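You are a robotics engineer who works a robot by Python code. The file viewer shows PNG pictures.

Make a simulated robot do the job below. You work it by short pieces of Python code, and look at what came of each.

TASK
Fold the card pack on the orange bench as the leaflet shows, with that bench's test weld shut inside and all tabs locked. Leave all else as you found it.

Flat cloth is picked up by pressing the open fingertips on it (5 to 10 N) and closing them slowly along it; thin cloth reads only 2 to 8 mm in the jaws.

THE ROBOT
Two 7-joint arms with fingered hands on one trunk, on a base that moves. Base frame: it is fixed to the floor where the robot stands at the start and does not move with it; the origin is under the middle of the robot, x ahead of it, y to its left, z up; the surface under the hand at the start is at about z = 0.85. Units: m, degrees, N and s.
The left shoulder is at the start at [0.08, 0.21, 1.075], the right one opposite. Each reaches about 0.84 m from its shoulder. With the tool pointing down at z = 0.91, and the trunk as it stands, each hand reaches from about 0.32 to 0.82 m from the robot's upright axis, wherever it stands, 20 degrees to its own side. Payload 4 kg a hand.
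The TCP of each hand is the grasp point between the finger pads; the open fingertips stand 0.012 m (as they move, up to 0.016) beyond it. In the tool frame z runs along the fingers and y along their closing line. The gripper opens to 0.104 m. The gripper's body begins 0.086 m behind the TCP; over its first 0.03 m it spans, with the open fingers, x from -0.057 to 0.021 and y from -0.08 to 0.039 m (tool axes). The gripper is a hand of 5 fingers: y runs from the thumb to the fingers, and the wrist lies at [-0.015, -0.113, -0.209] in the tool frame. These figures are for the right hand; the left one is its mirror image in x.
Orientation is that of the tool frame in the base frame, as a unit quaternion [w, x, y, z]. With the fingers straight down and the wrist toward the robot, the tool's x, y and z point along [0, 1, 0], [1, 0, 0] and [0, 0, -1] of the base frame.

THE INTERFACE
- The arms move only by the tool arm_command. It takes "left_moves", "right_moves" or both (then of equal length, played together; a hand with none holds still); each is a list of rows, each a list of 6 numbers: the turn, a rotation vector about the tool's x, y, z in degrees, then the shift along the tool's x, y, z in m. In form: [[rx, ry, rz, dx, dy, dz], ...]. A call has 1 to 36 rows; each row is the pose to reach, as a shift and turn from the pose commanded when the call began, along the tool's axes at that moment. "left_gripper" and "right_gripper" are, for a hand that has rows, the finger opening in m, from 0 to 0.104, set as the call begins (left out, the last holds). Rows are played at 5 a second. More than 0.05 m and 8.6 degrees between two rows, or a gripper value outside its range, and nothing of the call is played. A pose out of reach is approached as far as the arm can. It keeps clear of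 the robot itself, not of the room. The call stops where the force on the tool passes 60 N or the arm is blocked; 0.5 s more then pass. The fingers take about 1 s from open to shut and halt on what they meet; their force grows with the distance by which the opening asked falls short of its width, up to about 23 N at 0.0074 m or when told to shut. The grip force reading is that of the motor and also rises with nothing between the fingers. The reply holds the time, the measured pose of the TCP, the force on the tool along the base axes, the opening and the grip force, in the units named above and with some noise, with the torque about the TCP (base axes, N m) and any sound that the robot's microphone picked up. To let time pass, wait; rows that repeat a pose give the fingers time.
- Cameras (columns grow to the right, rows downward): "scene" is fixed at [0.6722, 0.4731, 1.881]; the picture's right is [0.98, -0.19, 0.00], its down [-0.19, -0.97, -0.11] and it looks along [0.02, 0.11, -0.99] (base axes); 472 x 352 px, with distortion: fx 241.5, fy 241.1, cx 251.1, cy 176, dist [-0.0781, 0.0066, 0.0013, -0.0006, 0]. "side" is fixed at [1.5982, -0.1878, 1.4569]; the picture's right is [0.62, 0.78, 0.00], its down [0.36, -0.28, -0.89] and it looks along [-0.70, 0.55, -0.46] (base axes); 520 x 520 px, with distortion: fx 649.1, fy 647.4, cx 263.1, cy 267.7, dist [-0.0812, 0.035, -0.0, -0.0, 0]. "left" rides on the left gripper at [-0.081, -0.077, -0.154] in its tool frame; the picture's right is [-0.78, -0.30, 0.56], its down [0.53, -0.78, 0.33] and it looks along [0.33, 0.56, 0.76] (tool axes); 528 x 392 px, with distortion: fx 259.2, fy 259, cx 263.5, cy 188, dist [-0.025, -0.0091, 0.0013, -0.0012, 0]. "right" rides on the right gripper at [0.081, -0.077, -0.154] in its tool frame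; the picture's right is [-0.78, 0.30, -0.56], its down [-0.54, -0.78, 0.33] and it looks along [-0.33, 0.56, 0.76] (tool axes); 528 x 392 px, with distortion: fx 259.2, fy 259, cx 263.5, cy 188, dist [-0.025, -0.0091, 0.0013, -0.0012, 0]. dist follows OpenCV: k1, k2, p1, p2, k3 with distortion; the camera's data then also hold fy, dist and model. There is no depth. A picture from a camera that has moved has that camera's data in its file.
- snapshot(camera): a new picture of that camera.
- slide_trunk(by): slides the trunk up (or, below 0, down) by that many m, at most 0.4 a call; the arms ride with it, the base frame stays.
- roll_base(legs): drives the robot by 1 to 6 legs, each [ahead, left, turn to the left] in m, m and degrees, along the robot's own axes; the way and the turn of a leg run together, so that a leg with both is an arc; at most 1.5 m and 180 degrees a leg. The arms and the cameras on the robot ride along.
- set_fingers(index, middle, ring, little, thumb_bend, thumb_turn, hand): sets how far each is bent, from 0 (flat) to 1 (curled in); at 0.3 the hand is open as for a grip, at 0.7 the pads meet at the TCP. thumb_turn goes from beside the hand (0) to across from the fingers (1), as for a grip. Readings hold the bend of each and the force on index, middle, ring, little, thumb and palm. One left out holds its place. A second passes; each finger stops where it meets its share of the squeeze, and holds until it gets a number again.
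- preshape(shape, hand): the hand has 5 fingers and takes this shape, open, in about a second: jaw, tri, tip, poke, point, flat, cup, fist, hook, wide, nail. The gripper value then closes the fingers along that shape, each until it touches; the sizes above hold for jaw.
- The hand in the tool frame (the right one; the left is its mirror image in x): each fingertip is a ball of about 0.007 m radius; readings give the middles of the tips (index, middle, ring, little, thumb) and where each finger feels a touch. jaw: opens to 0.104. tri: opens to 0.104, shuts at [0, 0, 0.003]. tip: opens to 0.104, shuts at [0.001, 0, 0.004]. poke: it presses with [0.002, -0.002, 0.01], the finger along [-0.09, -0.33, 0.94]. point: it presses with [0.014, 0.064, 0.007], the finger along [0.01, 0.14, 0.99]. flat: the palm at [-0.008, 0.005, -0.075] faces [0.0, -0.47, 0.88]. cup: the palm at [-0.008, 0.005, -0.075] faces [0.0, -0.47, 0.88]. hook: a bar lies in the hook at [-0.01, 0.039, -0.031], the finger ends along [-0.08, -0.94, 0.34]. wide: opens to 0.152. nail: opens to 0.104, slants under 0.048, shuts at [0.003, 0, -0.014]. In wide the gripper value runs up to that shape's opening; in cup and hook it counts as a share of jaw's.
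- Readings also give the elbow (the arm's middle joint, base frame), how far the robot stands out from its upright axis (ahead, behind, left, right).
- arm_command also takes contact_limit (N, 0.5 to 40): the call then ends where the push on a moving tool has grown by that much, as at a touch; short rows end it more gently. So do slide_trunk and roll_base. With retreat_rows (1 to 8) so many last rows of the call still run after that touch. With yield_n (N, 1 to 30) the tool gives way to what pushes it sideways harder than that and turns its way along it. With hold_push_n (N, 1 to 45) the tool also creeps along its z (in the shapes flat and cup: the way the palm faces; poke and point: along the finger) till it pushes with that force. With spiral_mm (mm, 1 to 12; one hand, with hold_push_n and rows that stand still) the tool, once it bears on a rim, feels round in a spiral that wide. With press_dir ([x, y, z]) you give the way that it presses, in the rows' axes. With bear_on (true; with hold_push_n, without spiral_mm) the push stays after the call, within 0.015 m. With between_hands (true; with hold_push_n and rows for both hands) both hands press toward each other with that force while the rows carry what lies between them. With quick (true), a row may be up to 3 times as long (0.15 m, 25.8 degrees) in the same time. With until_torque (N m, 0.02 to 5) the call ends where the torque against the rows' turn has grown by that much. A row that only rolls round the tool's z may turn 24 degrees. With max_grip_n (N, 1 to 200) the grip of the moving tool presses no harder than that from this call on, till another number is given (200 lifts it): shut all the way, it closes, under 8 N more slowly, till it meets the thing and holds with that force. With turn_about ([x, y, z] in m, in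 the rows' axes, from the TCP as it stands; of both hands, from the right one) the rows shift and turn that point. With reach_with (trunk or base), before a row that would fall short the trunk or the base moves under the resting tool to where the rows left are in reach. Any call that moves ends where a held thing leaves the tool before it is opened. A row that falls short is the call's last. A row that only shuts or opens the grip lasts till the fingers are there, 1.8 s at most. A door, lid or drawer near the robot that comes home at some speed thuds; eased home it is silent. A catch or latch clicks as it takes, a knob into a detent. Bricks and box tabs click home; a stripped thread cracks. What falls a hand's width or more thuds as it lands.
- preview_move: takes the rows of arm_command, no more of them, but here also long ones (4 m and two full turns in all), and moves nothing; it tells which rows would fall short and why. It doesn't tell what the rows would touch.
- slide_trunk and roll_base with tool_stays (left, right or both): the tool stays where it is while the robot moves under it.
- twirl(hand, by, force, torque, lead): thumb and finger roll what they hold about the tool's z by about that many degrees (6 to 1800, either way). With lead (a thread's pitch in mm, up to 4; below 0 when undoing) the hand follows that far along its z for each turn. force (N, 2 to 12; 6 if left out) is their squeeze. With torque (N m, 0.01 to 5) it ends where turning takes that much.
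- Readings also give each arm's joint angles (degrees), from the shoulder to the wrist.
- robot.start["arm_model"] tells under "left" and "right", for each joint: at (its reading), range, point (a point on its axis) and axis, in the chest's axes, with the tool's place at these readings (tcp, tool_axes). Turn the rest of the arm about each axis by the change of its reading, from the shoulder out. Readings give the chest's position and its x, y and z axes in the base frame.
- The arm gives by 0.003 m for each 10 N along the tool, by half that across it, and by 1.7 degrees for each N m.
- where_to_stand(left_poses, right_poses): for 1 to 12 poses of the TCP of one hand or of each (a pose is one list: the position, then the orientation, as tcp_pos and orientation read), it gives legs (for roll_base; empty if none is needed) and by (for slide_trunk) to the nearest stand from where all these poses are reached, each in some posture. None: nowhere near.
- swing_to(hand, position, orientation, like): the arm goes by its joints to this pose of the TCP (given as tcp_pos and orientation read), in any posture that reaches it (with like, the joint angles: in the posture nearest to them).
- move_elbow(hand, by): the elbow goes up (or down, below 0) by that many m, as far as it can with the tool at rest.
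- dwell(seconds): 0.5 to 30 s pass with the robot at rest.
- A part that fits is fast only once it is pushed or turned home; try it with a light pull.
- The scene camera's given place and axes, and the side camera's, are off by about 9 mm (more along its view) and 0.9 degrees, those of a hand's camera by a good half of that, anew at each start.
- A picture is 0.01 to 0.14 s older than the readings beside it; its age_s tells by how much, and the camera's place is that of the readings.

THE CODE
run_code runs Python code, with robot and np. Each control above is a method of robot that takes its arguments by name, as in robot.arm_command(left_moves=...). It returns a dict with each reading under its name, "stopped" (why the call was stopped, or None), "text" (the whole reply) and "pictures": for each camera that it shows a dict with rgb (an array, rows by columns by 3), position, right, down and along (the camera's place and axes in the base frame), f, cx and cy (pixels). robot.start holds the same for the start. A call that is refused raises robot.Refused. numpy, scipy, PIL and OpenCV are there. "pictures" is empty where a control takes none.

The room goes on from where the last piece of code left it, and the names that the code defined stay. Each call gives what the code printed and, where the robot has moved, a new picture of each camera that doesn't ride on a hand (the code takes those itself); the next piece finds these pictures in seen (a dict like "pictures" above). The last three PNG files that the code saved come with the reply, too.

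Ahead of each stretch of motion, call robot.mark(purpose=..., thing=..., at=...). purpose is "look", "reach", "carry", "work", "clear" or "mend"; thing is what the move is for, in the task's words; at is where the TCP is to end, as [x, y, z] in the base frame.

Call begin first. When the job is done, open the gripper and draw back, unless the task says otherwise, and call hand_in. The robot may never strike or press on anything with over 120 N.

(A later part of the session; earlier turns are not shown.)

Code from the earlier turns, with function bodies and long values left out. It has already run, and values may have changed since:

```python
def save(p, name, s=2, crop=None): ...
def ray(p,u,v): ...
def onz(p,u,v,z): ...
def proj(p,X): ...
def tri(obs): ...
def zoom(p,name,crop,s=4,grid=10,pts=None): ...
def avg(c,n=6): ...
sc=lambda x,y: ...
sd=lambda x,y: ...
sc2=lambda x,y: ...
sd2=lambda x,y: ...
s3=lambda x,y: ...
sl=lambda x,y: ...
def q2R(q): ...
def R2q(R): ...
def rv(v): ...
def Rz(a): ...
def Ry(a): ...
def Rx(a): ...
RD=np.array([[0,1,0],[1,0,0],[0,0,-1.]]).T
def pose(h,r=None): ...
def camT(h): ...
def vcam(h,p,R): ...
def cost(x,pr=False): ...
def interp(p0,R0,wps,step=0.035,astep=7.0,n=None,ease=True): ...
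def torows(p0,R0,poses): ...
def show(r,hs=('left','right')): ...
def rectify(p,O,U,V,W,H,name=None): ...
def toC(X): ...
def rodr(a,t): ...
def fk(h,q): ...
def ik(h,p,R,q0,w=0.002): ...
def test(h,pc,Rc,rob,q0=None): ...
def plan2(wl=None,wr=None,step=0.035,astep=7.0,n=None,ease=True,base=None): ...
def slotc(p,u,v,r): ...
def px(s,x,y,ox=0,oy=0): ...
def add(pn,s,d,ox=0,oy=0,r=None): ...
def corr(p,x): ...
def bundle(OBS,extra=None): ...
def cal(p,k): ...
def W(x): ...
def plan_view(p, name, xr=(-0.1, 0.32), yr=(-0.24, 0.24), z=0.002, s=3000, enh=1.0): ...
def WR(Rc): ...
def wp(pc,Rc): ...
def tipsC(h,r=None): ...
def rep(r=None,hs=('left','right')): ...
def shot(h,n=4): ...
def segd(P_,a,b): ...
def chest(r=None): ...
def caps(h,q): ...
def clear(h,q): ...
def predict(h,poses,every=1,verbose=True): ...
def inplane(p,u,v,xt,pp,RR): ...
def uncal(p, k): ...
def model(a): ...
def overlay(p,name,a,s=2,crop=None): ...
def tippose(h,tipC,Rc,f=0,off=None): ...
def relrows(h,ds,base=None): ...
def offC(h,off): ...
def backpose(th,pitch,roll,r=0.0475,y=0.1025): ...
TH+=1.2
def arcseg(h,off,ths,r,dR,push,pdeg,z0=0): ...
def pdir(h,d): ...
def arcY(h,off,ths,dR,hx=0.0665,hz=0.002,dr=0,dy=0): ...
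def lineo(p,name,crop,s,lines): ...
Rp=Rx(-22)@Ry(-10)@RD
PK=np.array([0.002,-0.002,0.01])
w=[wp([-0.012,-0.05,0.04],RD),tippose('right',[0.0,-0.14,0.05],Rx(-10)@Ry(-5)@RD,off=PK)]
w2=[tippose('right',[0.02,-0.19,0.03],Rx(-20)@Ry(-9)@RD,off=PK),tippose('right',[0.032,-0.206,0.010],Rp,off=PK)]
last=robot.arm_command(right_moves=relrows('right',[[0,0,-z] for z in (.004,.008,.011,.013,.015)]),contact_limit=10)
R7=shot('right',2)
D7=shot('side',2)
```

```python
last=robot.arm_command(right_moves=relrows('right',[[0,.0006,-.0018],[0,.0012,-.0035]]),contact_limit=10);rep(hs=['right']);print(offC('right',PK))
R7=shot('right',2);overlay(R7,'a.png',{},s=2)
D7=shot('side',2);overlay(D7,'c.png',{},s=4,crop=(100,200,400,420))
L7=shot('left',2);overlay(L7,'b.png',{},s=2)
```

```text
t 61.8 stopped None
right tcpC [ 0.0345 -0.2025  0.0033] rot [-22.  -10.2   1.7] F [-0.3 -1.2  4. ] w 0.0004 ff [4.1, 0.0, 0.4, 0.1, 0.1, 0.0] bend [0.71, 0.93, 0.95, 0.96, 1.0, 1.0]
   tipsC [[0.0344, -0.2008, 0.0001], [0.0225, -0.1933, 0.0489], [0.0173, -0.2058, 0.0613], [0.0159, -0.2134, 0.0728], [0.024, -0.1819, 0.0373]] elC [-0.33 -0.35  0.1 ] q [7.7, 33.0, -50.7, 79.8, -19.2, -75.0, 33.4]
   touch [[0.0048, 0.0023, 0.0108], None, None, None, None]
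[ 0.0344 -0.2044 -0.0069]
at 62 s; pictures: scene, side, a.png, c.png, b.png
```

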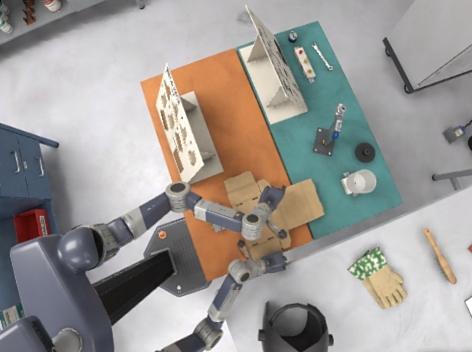

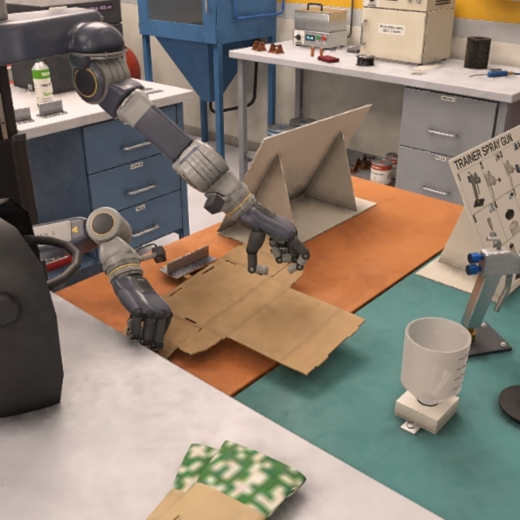

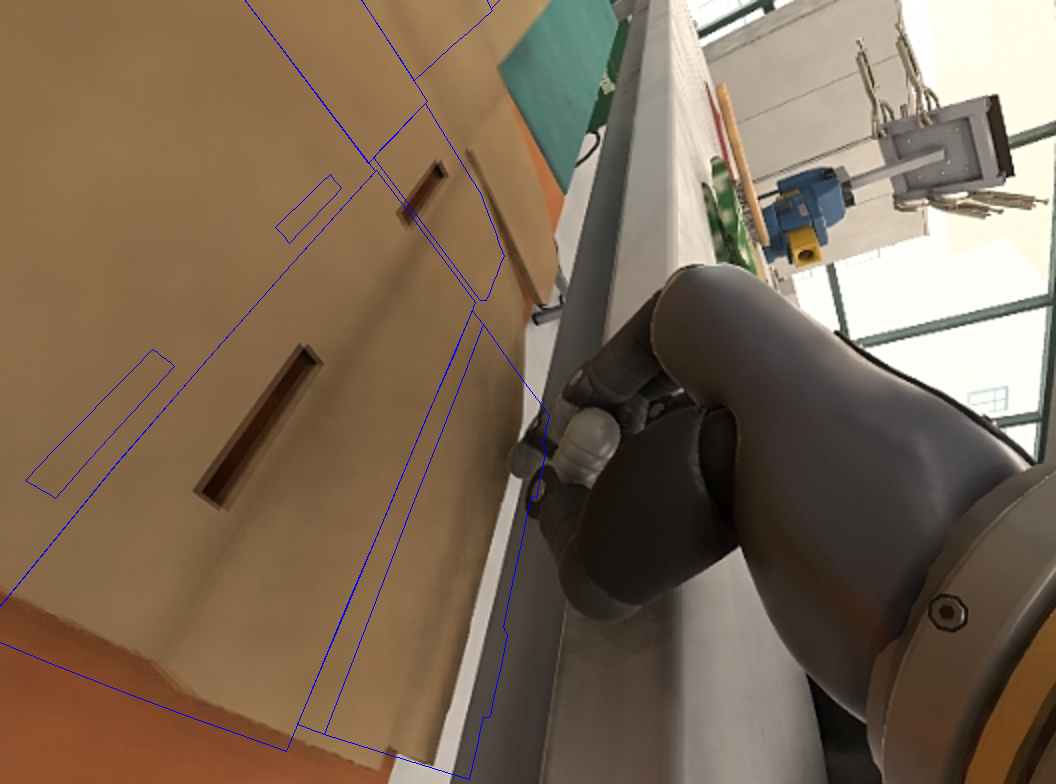

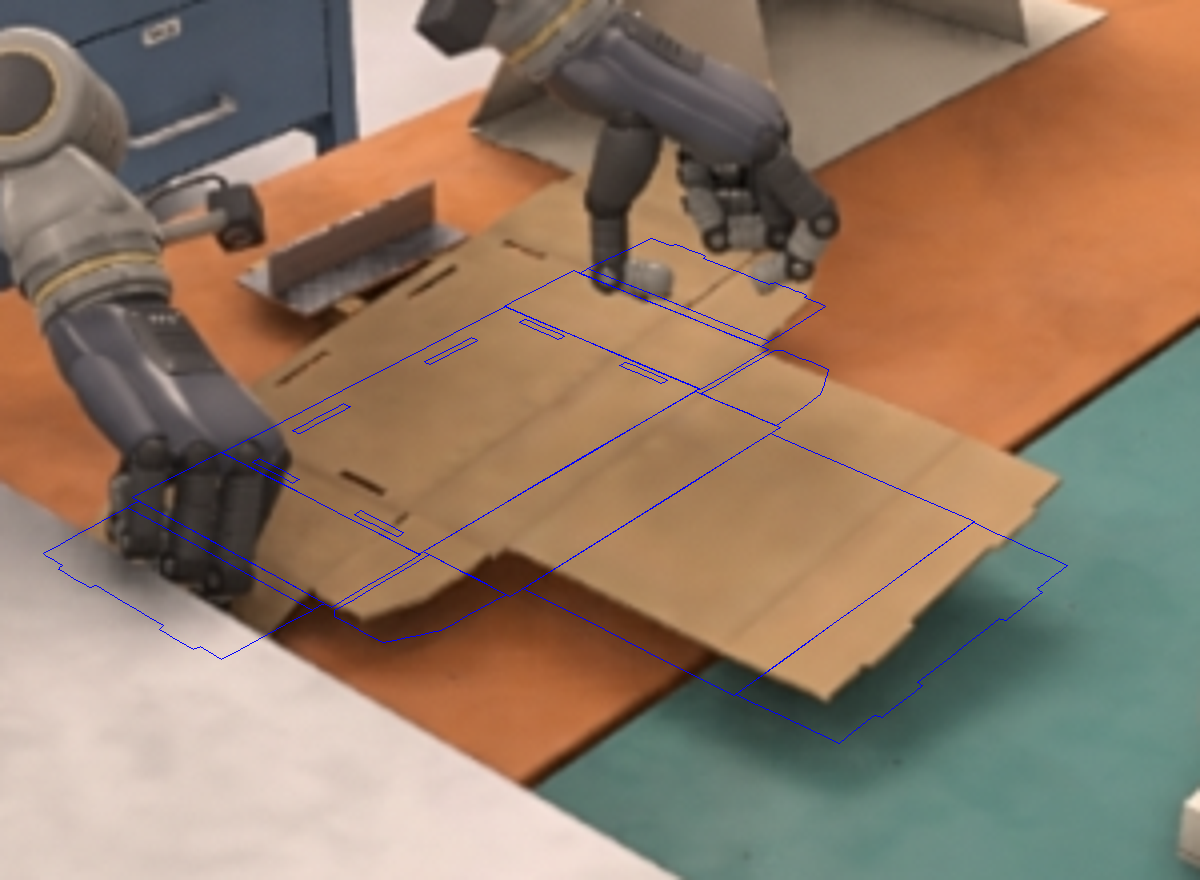

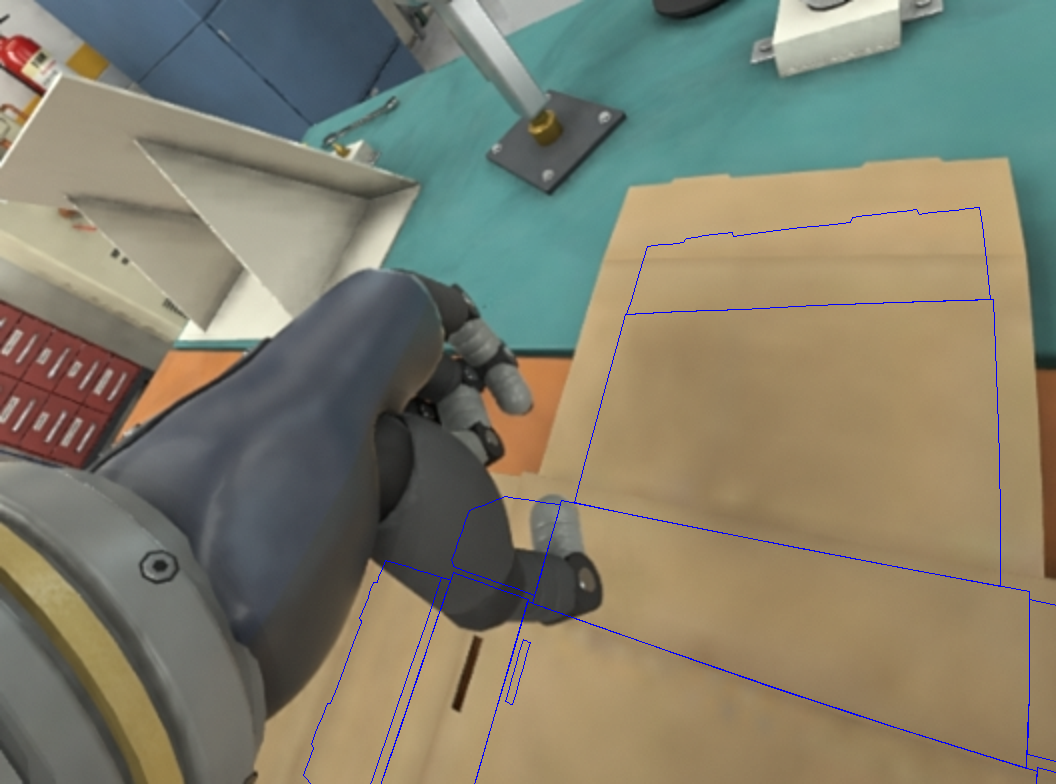

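```python
robot.mark(purpose='reach',thing='lid and back wall: finger under the lid',at=W([0.15,0.063,0.02]).tolist())
last=robot.set_fingers(hand='left',thumb_bend=0.0);rep();print(last['left_fingertips'])
D7=shot('side',1);L7=shot('left',1);S7=shot('scene',1)
zoom(D7,'c.png',(200,220,400,400),6);zoom(L7,'b.png',(0,0,528,392),2.5,grid=20)
```

```text
t 64.4 stopped None
left tcpC [0.1147 0.0483 0.0886] rot [-2.9 -7.8 36.1] F [-0.4  0.5  0.5] w 0.0847 ff [0.0, 0.0, 0.0, 0.0, 0.0, 0.0] bend [0.69, 0.93, 0.95, 0.96, 0.0, 1.0]
   tipsC [[0.1329, 0.0608, 0.105], [0.0998, 0.0528, 0.1335], [0.0874, 0.065, 0.14], [0.0776, 0.0739, 0.1462], [0.0444, 0.0176, 0.0867]] elC [-0.23  0.19  0.19] q [14.8, 56.6, -54.2, 69.3, 4.1, -87.4, 72.2]
right tcpC [ 0.034  -0.2027  0.0031] rot [-21.9 -10.1   1.8] F [-1.3 -1.9  4.5] w 0.0004 ff [4.1, 0.0, 0.2, 0.0, 0.0, 0.1] bend [0.71, 0.93, 0.95, 0.96, 1.0, 1.0]
   tipsC [[0.0352, -0.2016, 0.0003], [0.022, -0.1936, 0.0487], [0.017, -0.2056, 0.0626], [0.0155, -0.2138, 0.0726], [0.0235, -0.1821, 0.0372]] elC [-0.33 -0.35  0.1 ] q [7.8, 32.9, -50.7, 79.8, -19.1, -75.0, 33.4]
   touch [[0.0046, 0.0036, 0.0117], None, None, None, None]
[[-0.002, 0.0238, -0.0137], [0.0083, -0.0042, -0.0466], [0.0248, -0.0062, -0.0549], [0.0372, -0.0081, -0.0625], [0.0164, -0.0745, -0.008]]
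at 64 s; pictures: scene, side, c.png, b.png
```

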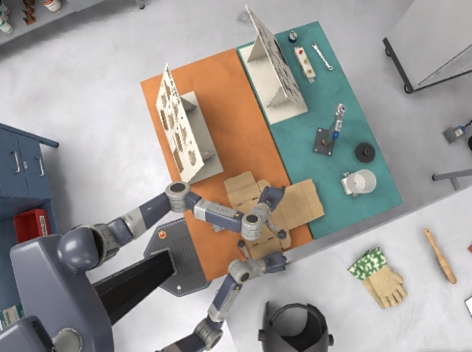

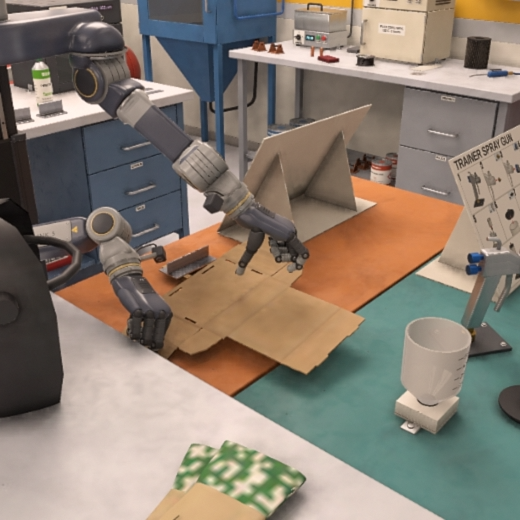

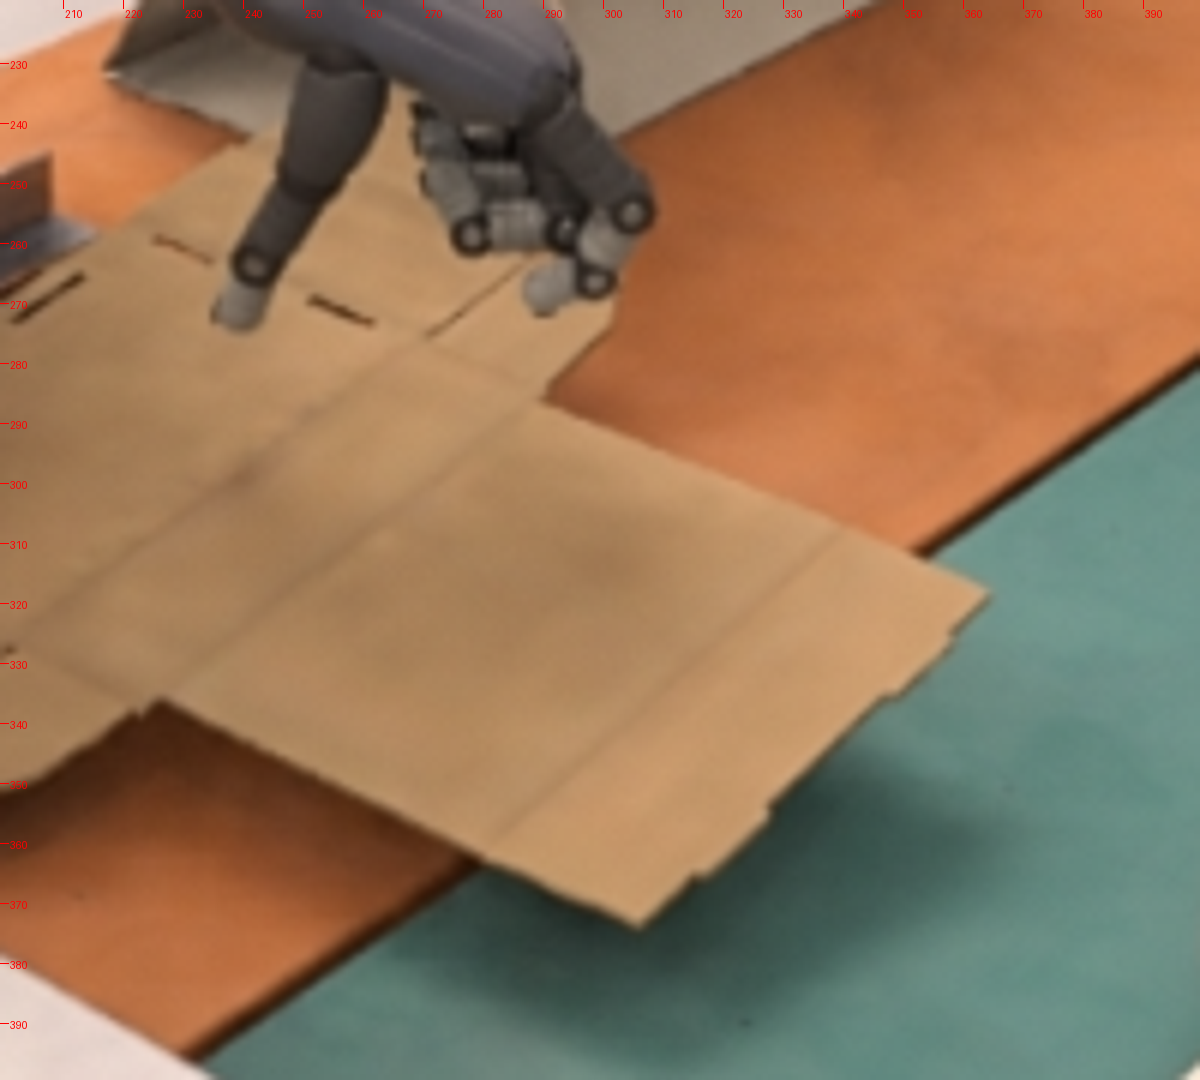

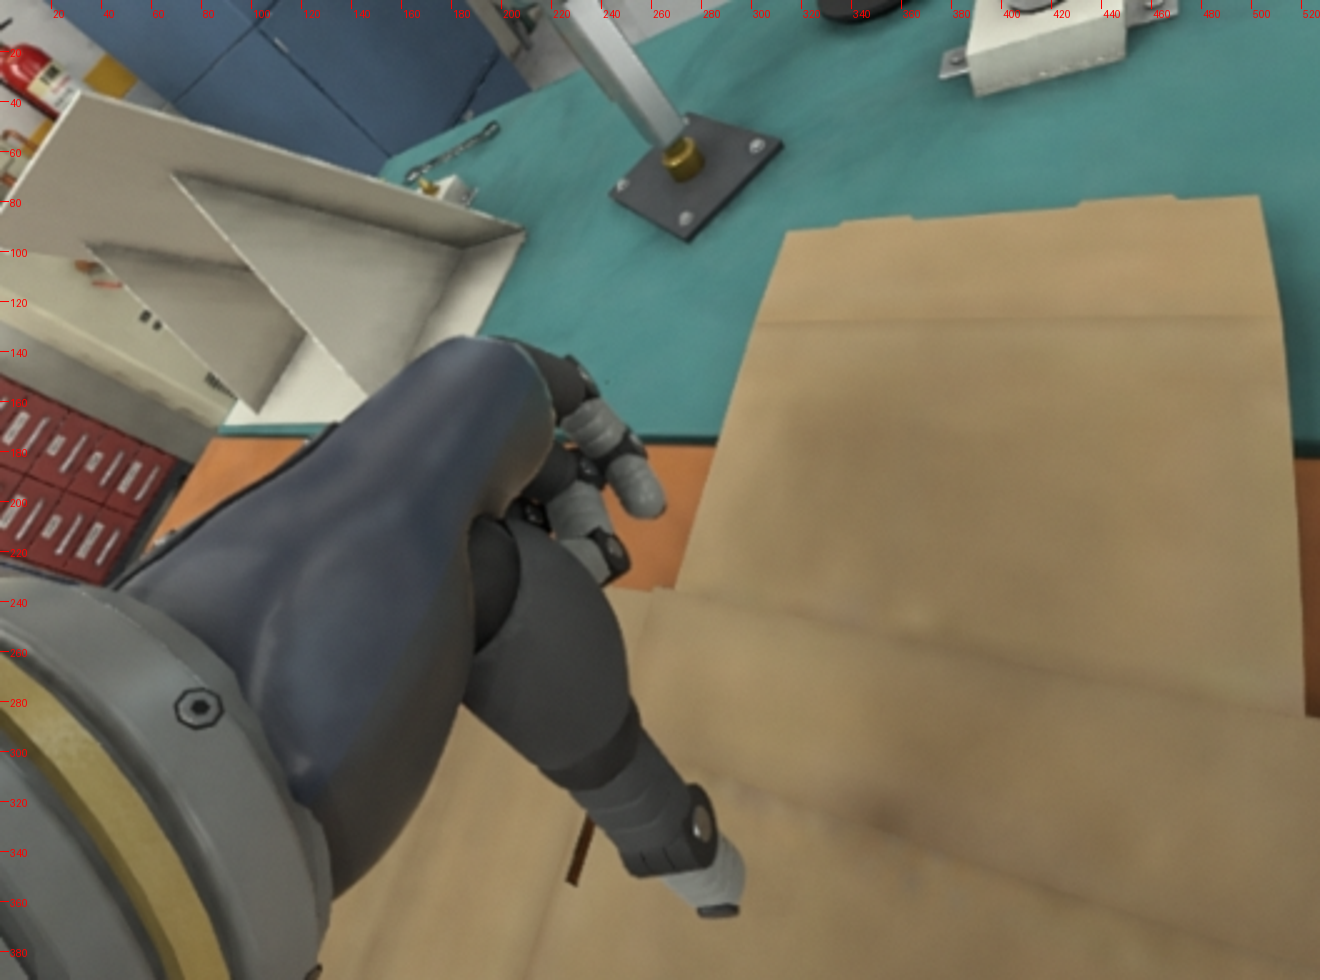

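```python
def TT(*o):
    X,e=tri(o); return toC(X),np.round(e,4)
dD=lambda x,y,s=6,ox=200,oy=220:(D7,ox+x/s-.5,oy+y/s-.5)
dL=lambda x,y,s=2.5:(L7,x/s-.5,y/s-.5)
for k,a,b in [('jL',(540,400),(675,589)),('creaseL',(842,526),(755,322)),('lidL',(991,594),(786,232)),('lidR',(641,926),(1259,196)),('jR',(161,698),(1305,716))]: print(k,TT(dD(*a),dL(*b)))
Re=Rz(45)@Ry(16)@RD
TIPL=np.array([-0.002,0.0243,-0.0136])
w=[tippose('left',[0.15,0.10,0.095],Rz(42)@Ry(8)@RD,off=TIPL),tippose('left',[0.155,0.107,0.04],Re,off=TIPL),tippose('left',[0.15,0.078,0.04],Re,off=TIPL)]
_=predict('left',interp(*pose('left'),w),every=2)
p,R=w[-1];print(toC(np.array(last['left_fingertips'])@R.T+p))
```

```text
jL (array([0.1206, 0.0777, 0.0546]), array([0.0004, 0.0004]))
creaseL (array([0.2378, 0.0759, 0.0562]), array([0.0016, 0.0016]))
lidL (array([0.2904, 0.0756, 0.0539]), array([0.0016, 0.0016]))
lidR (array([ 0.292 , -0.091 ,  0.0298]), array([0.0017, 0.0017]))
jR (array([ 0.1207, -0.0942,  0.0284]), array([0.0014, 0.0014]))
1 [0.123 0.07  0.086] err 0.000 0.0 [ 13.  62. -49.  58.  12. -89.  67.] [(np.float64(0.054), 'elbow', 'stand'), (np.float64(0.073), 'fore', 'stand')]
3 [0.133 0.087 0.053] err 0.000 0.0 [ 10.  67. -44.  40.  19. -85.  62.] [(np.float64(0.062), 'elbow', 'stand'), (np.float64(0.078), 'fore', 'stand')]
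5 [0.129 0.06  0.034] err 0.000 0.0 [  5.  67. -43.  34.  20. -84.  64.] [(np.float64(0.076), 'elbow', 'stand'), (np.float64(0.093), 'fore', 'stand')]
[[0.1497 0.0777 0.0402]
 [0.1298 0.0723 0.0796]
 [0.1184 0.0843 0.0881]
 [0.1098 0.0932 0.0959]
 [0.0687 0.0228 0.0618]]
at 64 s; pictures: none, as the robot has not moved
```

```python
w=[tippose('left',[0.15,0.095,0.085],Rz(43)@Ry(10)@RD,off=TIPL),tippose('left',[0.158,0.099,0.05],Re,off=TIPL),tippose('left',[0.157,0.092,0.0425],Re,off=TIPL),tippose('left',[0.152,0.069,0.0425],Re,off=TIPL)]
last=robot.arm_command(**plan2(w,step=.016,astep=6));rep(hs=['left'])
D7=shot('side',1);L7=shot('left',1)
zoom(D7,'c.png',(200,220,400,400),6);zoom(L7,'b.png',(150,100,400,380),4,grid=20)
```

```text
t 66.7 stopped None
left tcpC [0.1323 0.0512 0.0367] rot [-6.2 15.1 44.9] F [0.8 1.7 1. ] w 0.0868 ff [0.7, 1.0, 0.0, 0.0, 0.0, 0.0] bend [0.68, 0.93, 0.95, 0.96, 0.0, 1.0]
   tipsC [[0.1525, 0.0687, 0.0434], [0.1326, 0.0632, 0.0827], [0.1211, 0.0751, 0.0912], [0.1125, 0.084, 0.0991], [0.0711, 0.0132, 0.0656]] elC [-0.2   0.14  0.23] q [4.1, 67.2, -41.9, 34.1, 18.9, -84.5, 65.3]
   touch [[-0.0011, 0.0241, -0.0209], [0.009, 0.0189, -0.0229], None, None, None]
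at 67 s; pictures: scene, side, c.png, b.png
```

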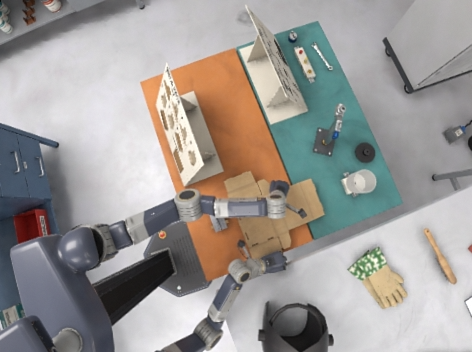

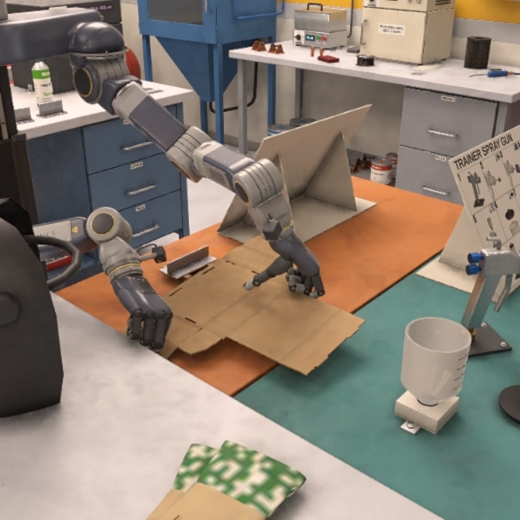

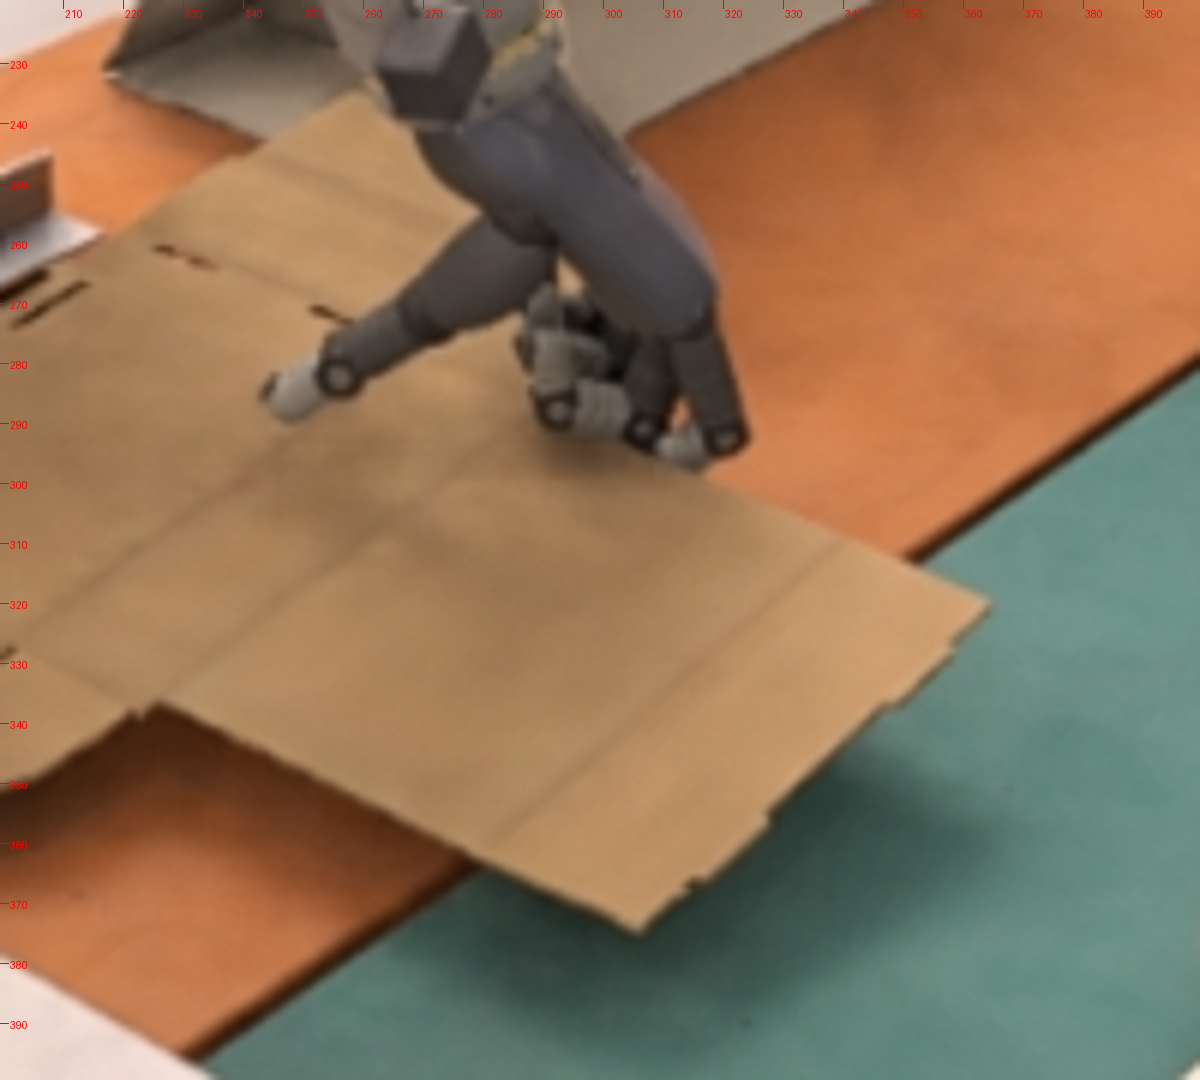

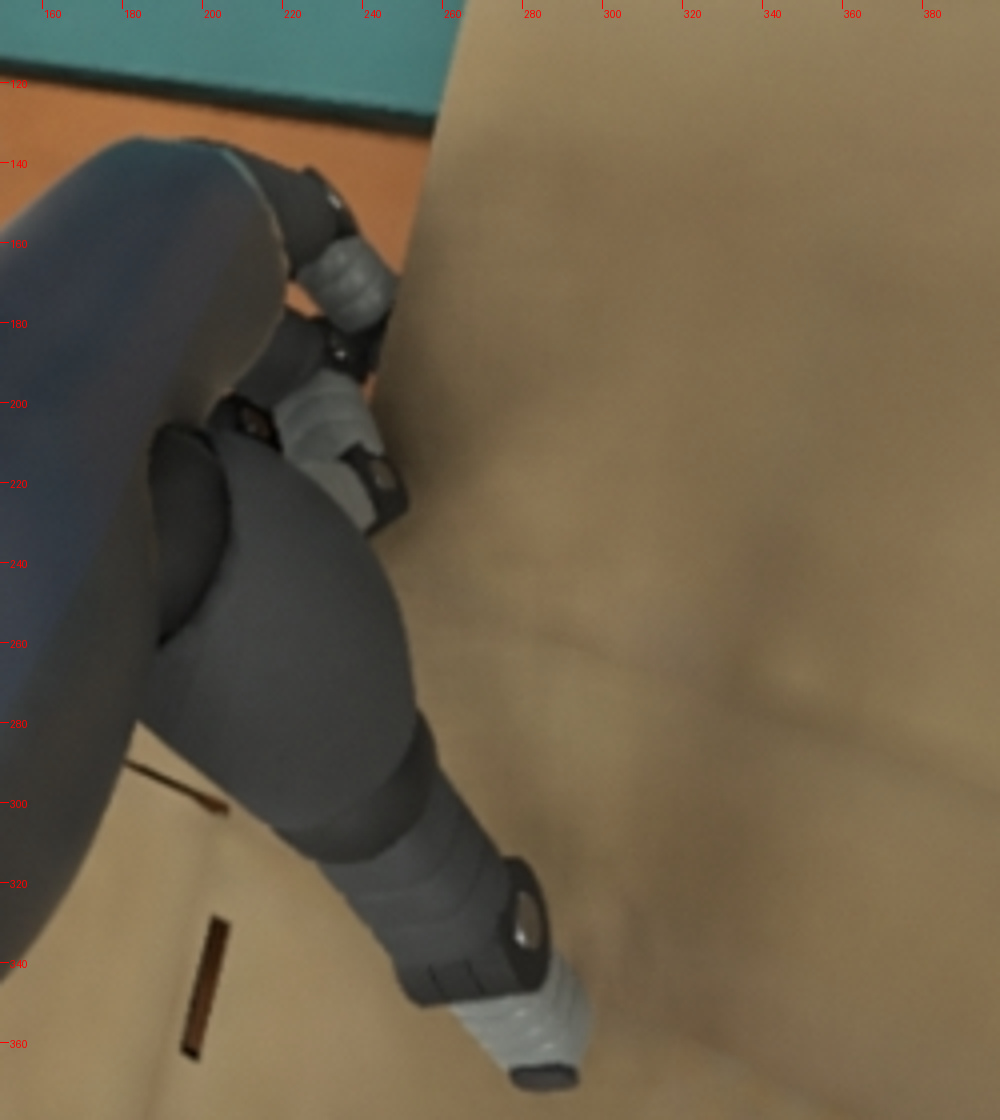

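```python
pr,Rr=pose('right');pl,Rl=pose('left')
cr=toC(pr);Rrc=Rz(-TH)@Rr
RP=[wp(cr+[0,-.0005,.003],Rrc),wp(cr+[0,-.001,.007],Rrc),wp(cr+[0,-.001,.014],Rrc)]
RP+=interp(*RP[-1],[wp([0.02,-0.185,0.045],Rx(-16)@Ry(-7)@RD),wp([-0.012,-0.075,0.055],RD)],n=7)
LP=[(pl+Rz(TH)@np.array([0,.005,-.023])*s,Rl) for s in (0,0,0,.08,.25,.45,.65,.85,.97,1)]
robot.mark(purpose='reach',thing='card pack base: hold it again',at=W([-0.008,-0.05,0.015]).tolist())
last=robot.arm_command(left_moves=torows(pl,Rl,LP),right_moves=torows(pr,Rr,RP));rep()
last=robot.preshape(shape='jaw',hand='right')
D7=shot('side',1);L7=shot('left',1);R7=shot('right',1)
overlay(D7,'c.png',{},s=4,crop=(100,200,400,420));zoom(L7,'b.png',(150,100,400,380),4,grid=20);overlay(R7,'a.png',{},s=2)
```

```text
t 69.3 stopped None
left tcpC [0.1327 0.057  0.0146] rot [-6.3 15.  44.7] F [-1.4  1.3 -1.1] w 0.0867 ff [0.3, 0.0, 0.0, 0.1, 0.1, 0.0] bend [0.69, 0.93, 0.95, 0.96, 0.0, 1.0]
   tipsC [[0.1529, 0.0745, 0.0213], [0.1329, 0.0691, 0.0606], [0.1215, 0.081, 0.0691], [0.1129, 0.0899, 0.0769], [0.0714, 0.0192, 0.0434]] elC [-0.2   0.14  0.23] q [4.1, 65.7, -41.9, 32.2, 18.4, -81.4, 65.1]
right tcpC [-0.0132 -0.0736  0.0521] rot [-0.1  0.1  0.1] F [-0.9  0.6  0.6] w 0.0004 ff [0.0, 0.0, 0.1, 0.0, 0.0, 0.0] bend [0.71, 0.93, 0.95, 0.96, 1.0, 1.0]
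   tipsC [[-0.012, -0.0707, 0.0482], [-0.0168, -0.0823, 0.0992], [-0.0199, -0.0989, 0.1068], [-0.0204, -0.1099, 0.1148], [-0.0165, -0.0673, 0.0926]] elC [-0.29 -0.3   0.13] q [-7.5, 40.5, -40.1, 82.9, -0.1, -87.8, 44.3]
at 70 s; pictures: scene, side, c.png, b.png, a.png
```

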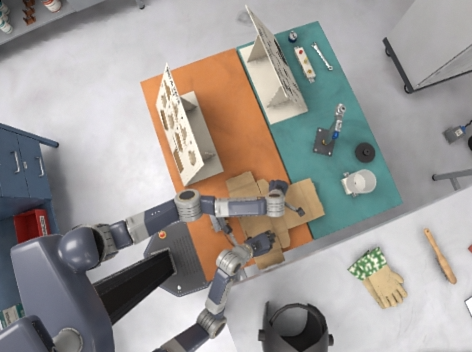

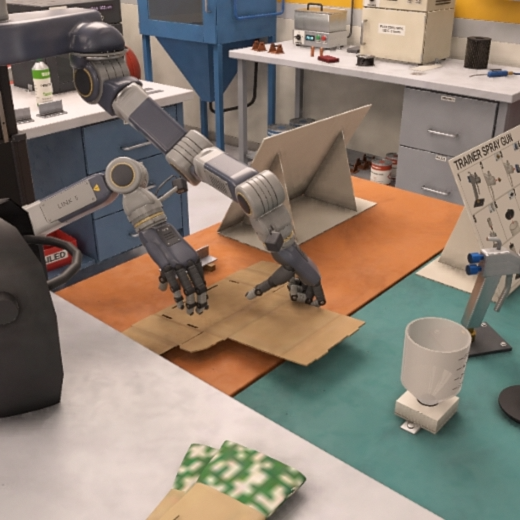

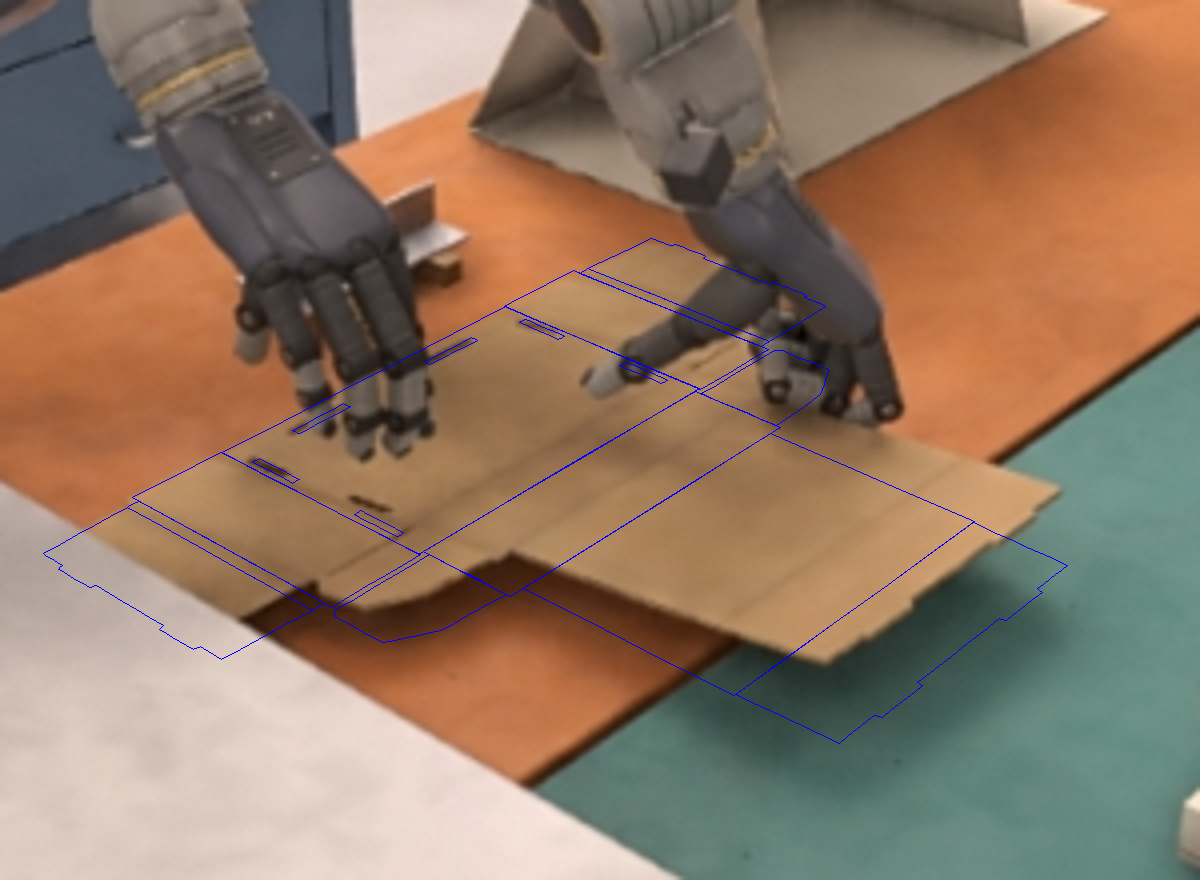

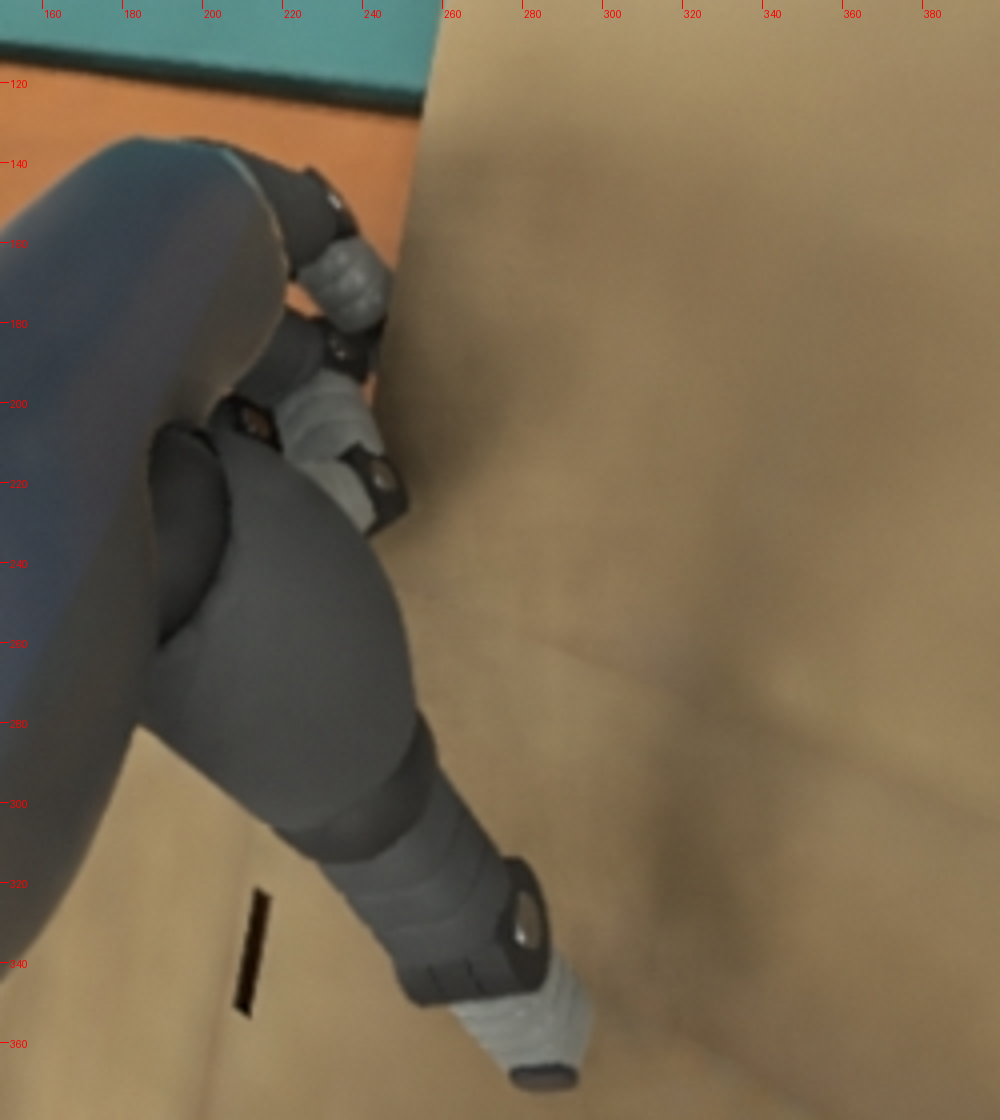

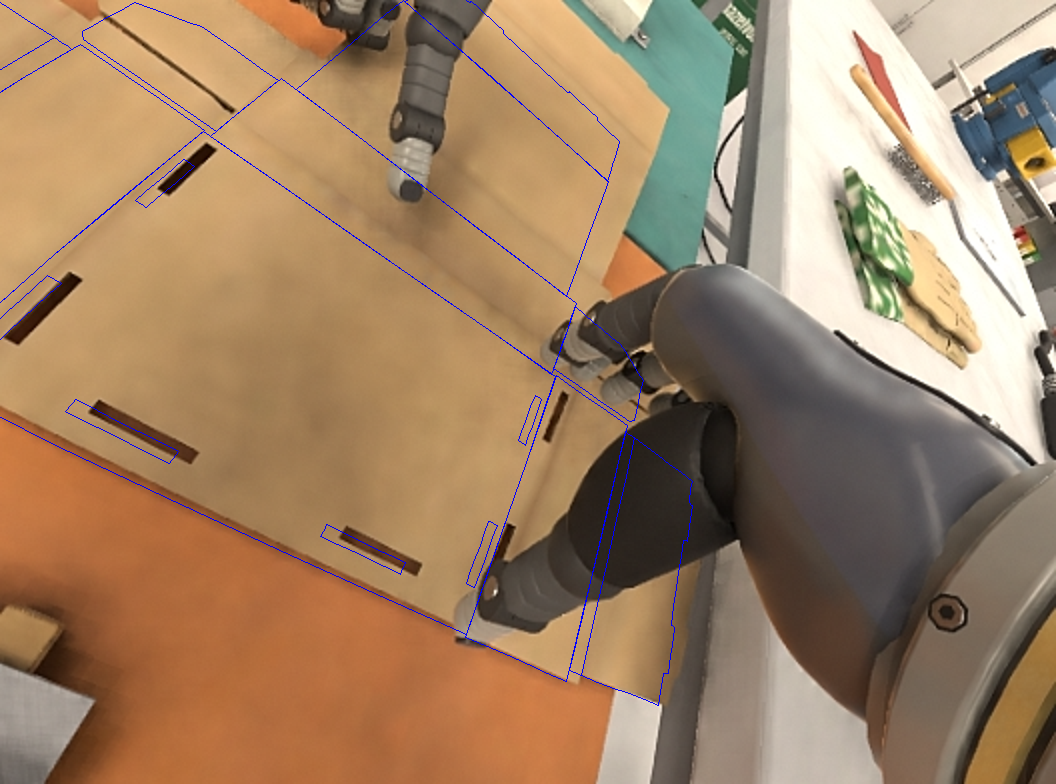

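```python
w=[wp([-0.016,-0.052,0.038],Ry(1)@RD),wp([-0.016,-0.050,0.017],Ry(1)@RD)]
last=robot.arm_command(**plan2(None,w,n=7),right_gripper=0.046)
last=robot.arm_command(right_moves=[[0]*6]*4,hold_push_n=28,bear_on=True);rep()
D7=shot('side',1);L7=shot('left',1);R7=shot('right',1)
A={'back':19}
overlay(D7,'c.png',A,s=4,crop=(100,200,400,420));overlay(L7,'b.png',A,s=2);overlay(R7,'a.png',A,s=2)
```

```text
t 73.4 stopped None
left tcpC [0.1307 0.0576 0.0129] rot [-6.3 15.1 44.8] F [ 0.4  0.2 -3.4] w 0.0876 ff [3.1, 0.0, 0.0, 0.0, 0.1, 0.0] bend [0.67, 0.93, 0.95, 0.96, 0.0, 1.0]
   tipsC [[0.152, 0.0755, 0.0184], [0.131, 0.0697, 0.0588], [0.1195, 0.0817, 0.0674], [0.1109, 0.0906, 0.0752], [0.0695, 0.0197, 0.0419]] elC [-0.2   0.14  0.23] q [3.8, 65.9, -41.8, 31.2, 18.5, -80.9, 64.9]
   touch [[-0.0005, 0.0227, -0.0179], None, None, None, None]
right tcpC [-0.012 -0.052  0.015] rot [ 0.8 -0.1  0.1] F [-2.2 -2.6 28.3] w 0.0451 ff [10.1, 2.7, 0.0, 0.0, 15.3, 0.0] bend [0.54, 0.53, 0.52, 0.52, 0.52, 1.0]
   tipsC [[0.016, -0.0461, 0.0115], [0.0168, -0.0626, 0.0112], [0.0187, -0.0789, 0.0147], [0.0216, -0.0944, 0.0257], [-0.043, -0.0522, 0.0114]] elC [-0.3  -0.29  0.12] q [-10.7, 38.8, -40.5, 76.4, -2.4, -80.8, 48.4]
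   touch [[0.0101, 0.0305, 0.0126], [-0.0117, 0.027, 0.0118], None, None, [0.0044, -0.0344, 0.0118]]
at 73 s; pictures: scene, side, c.png, b.png, a.png
```

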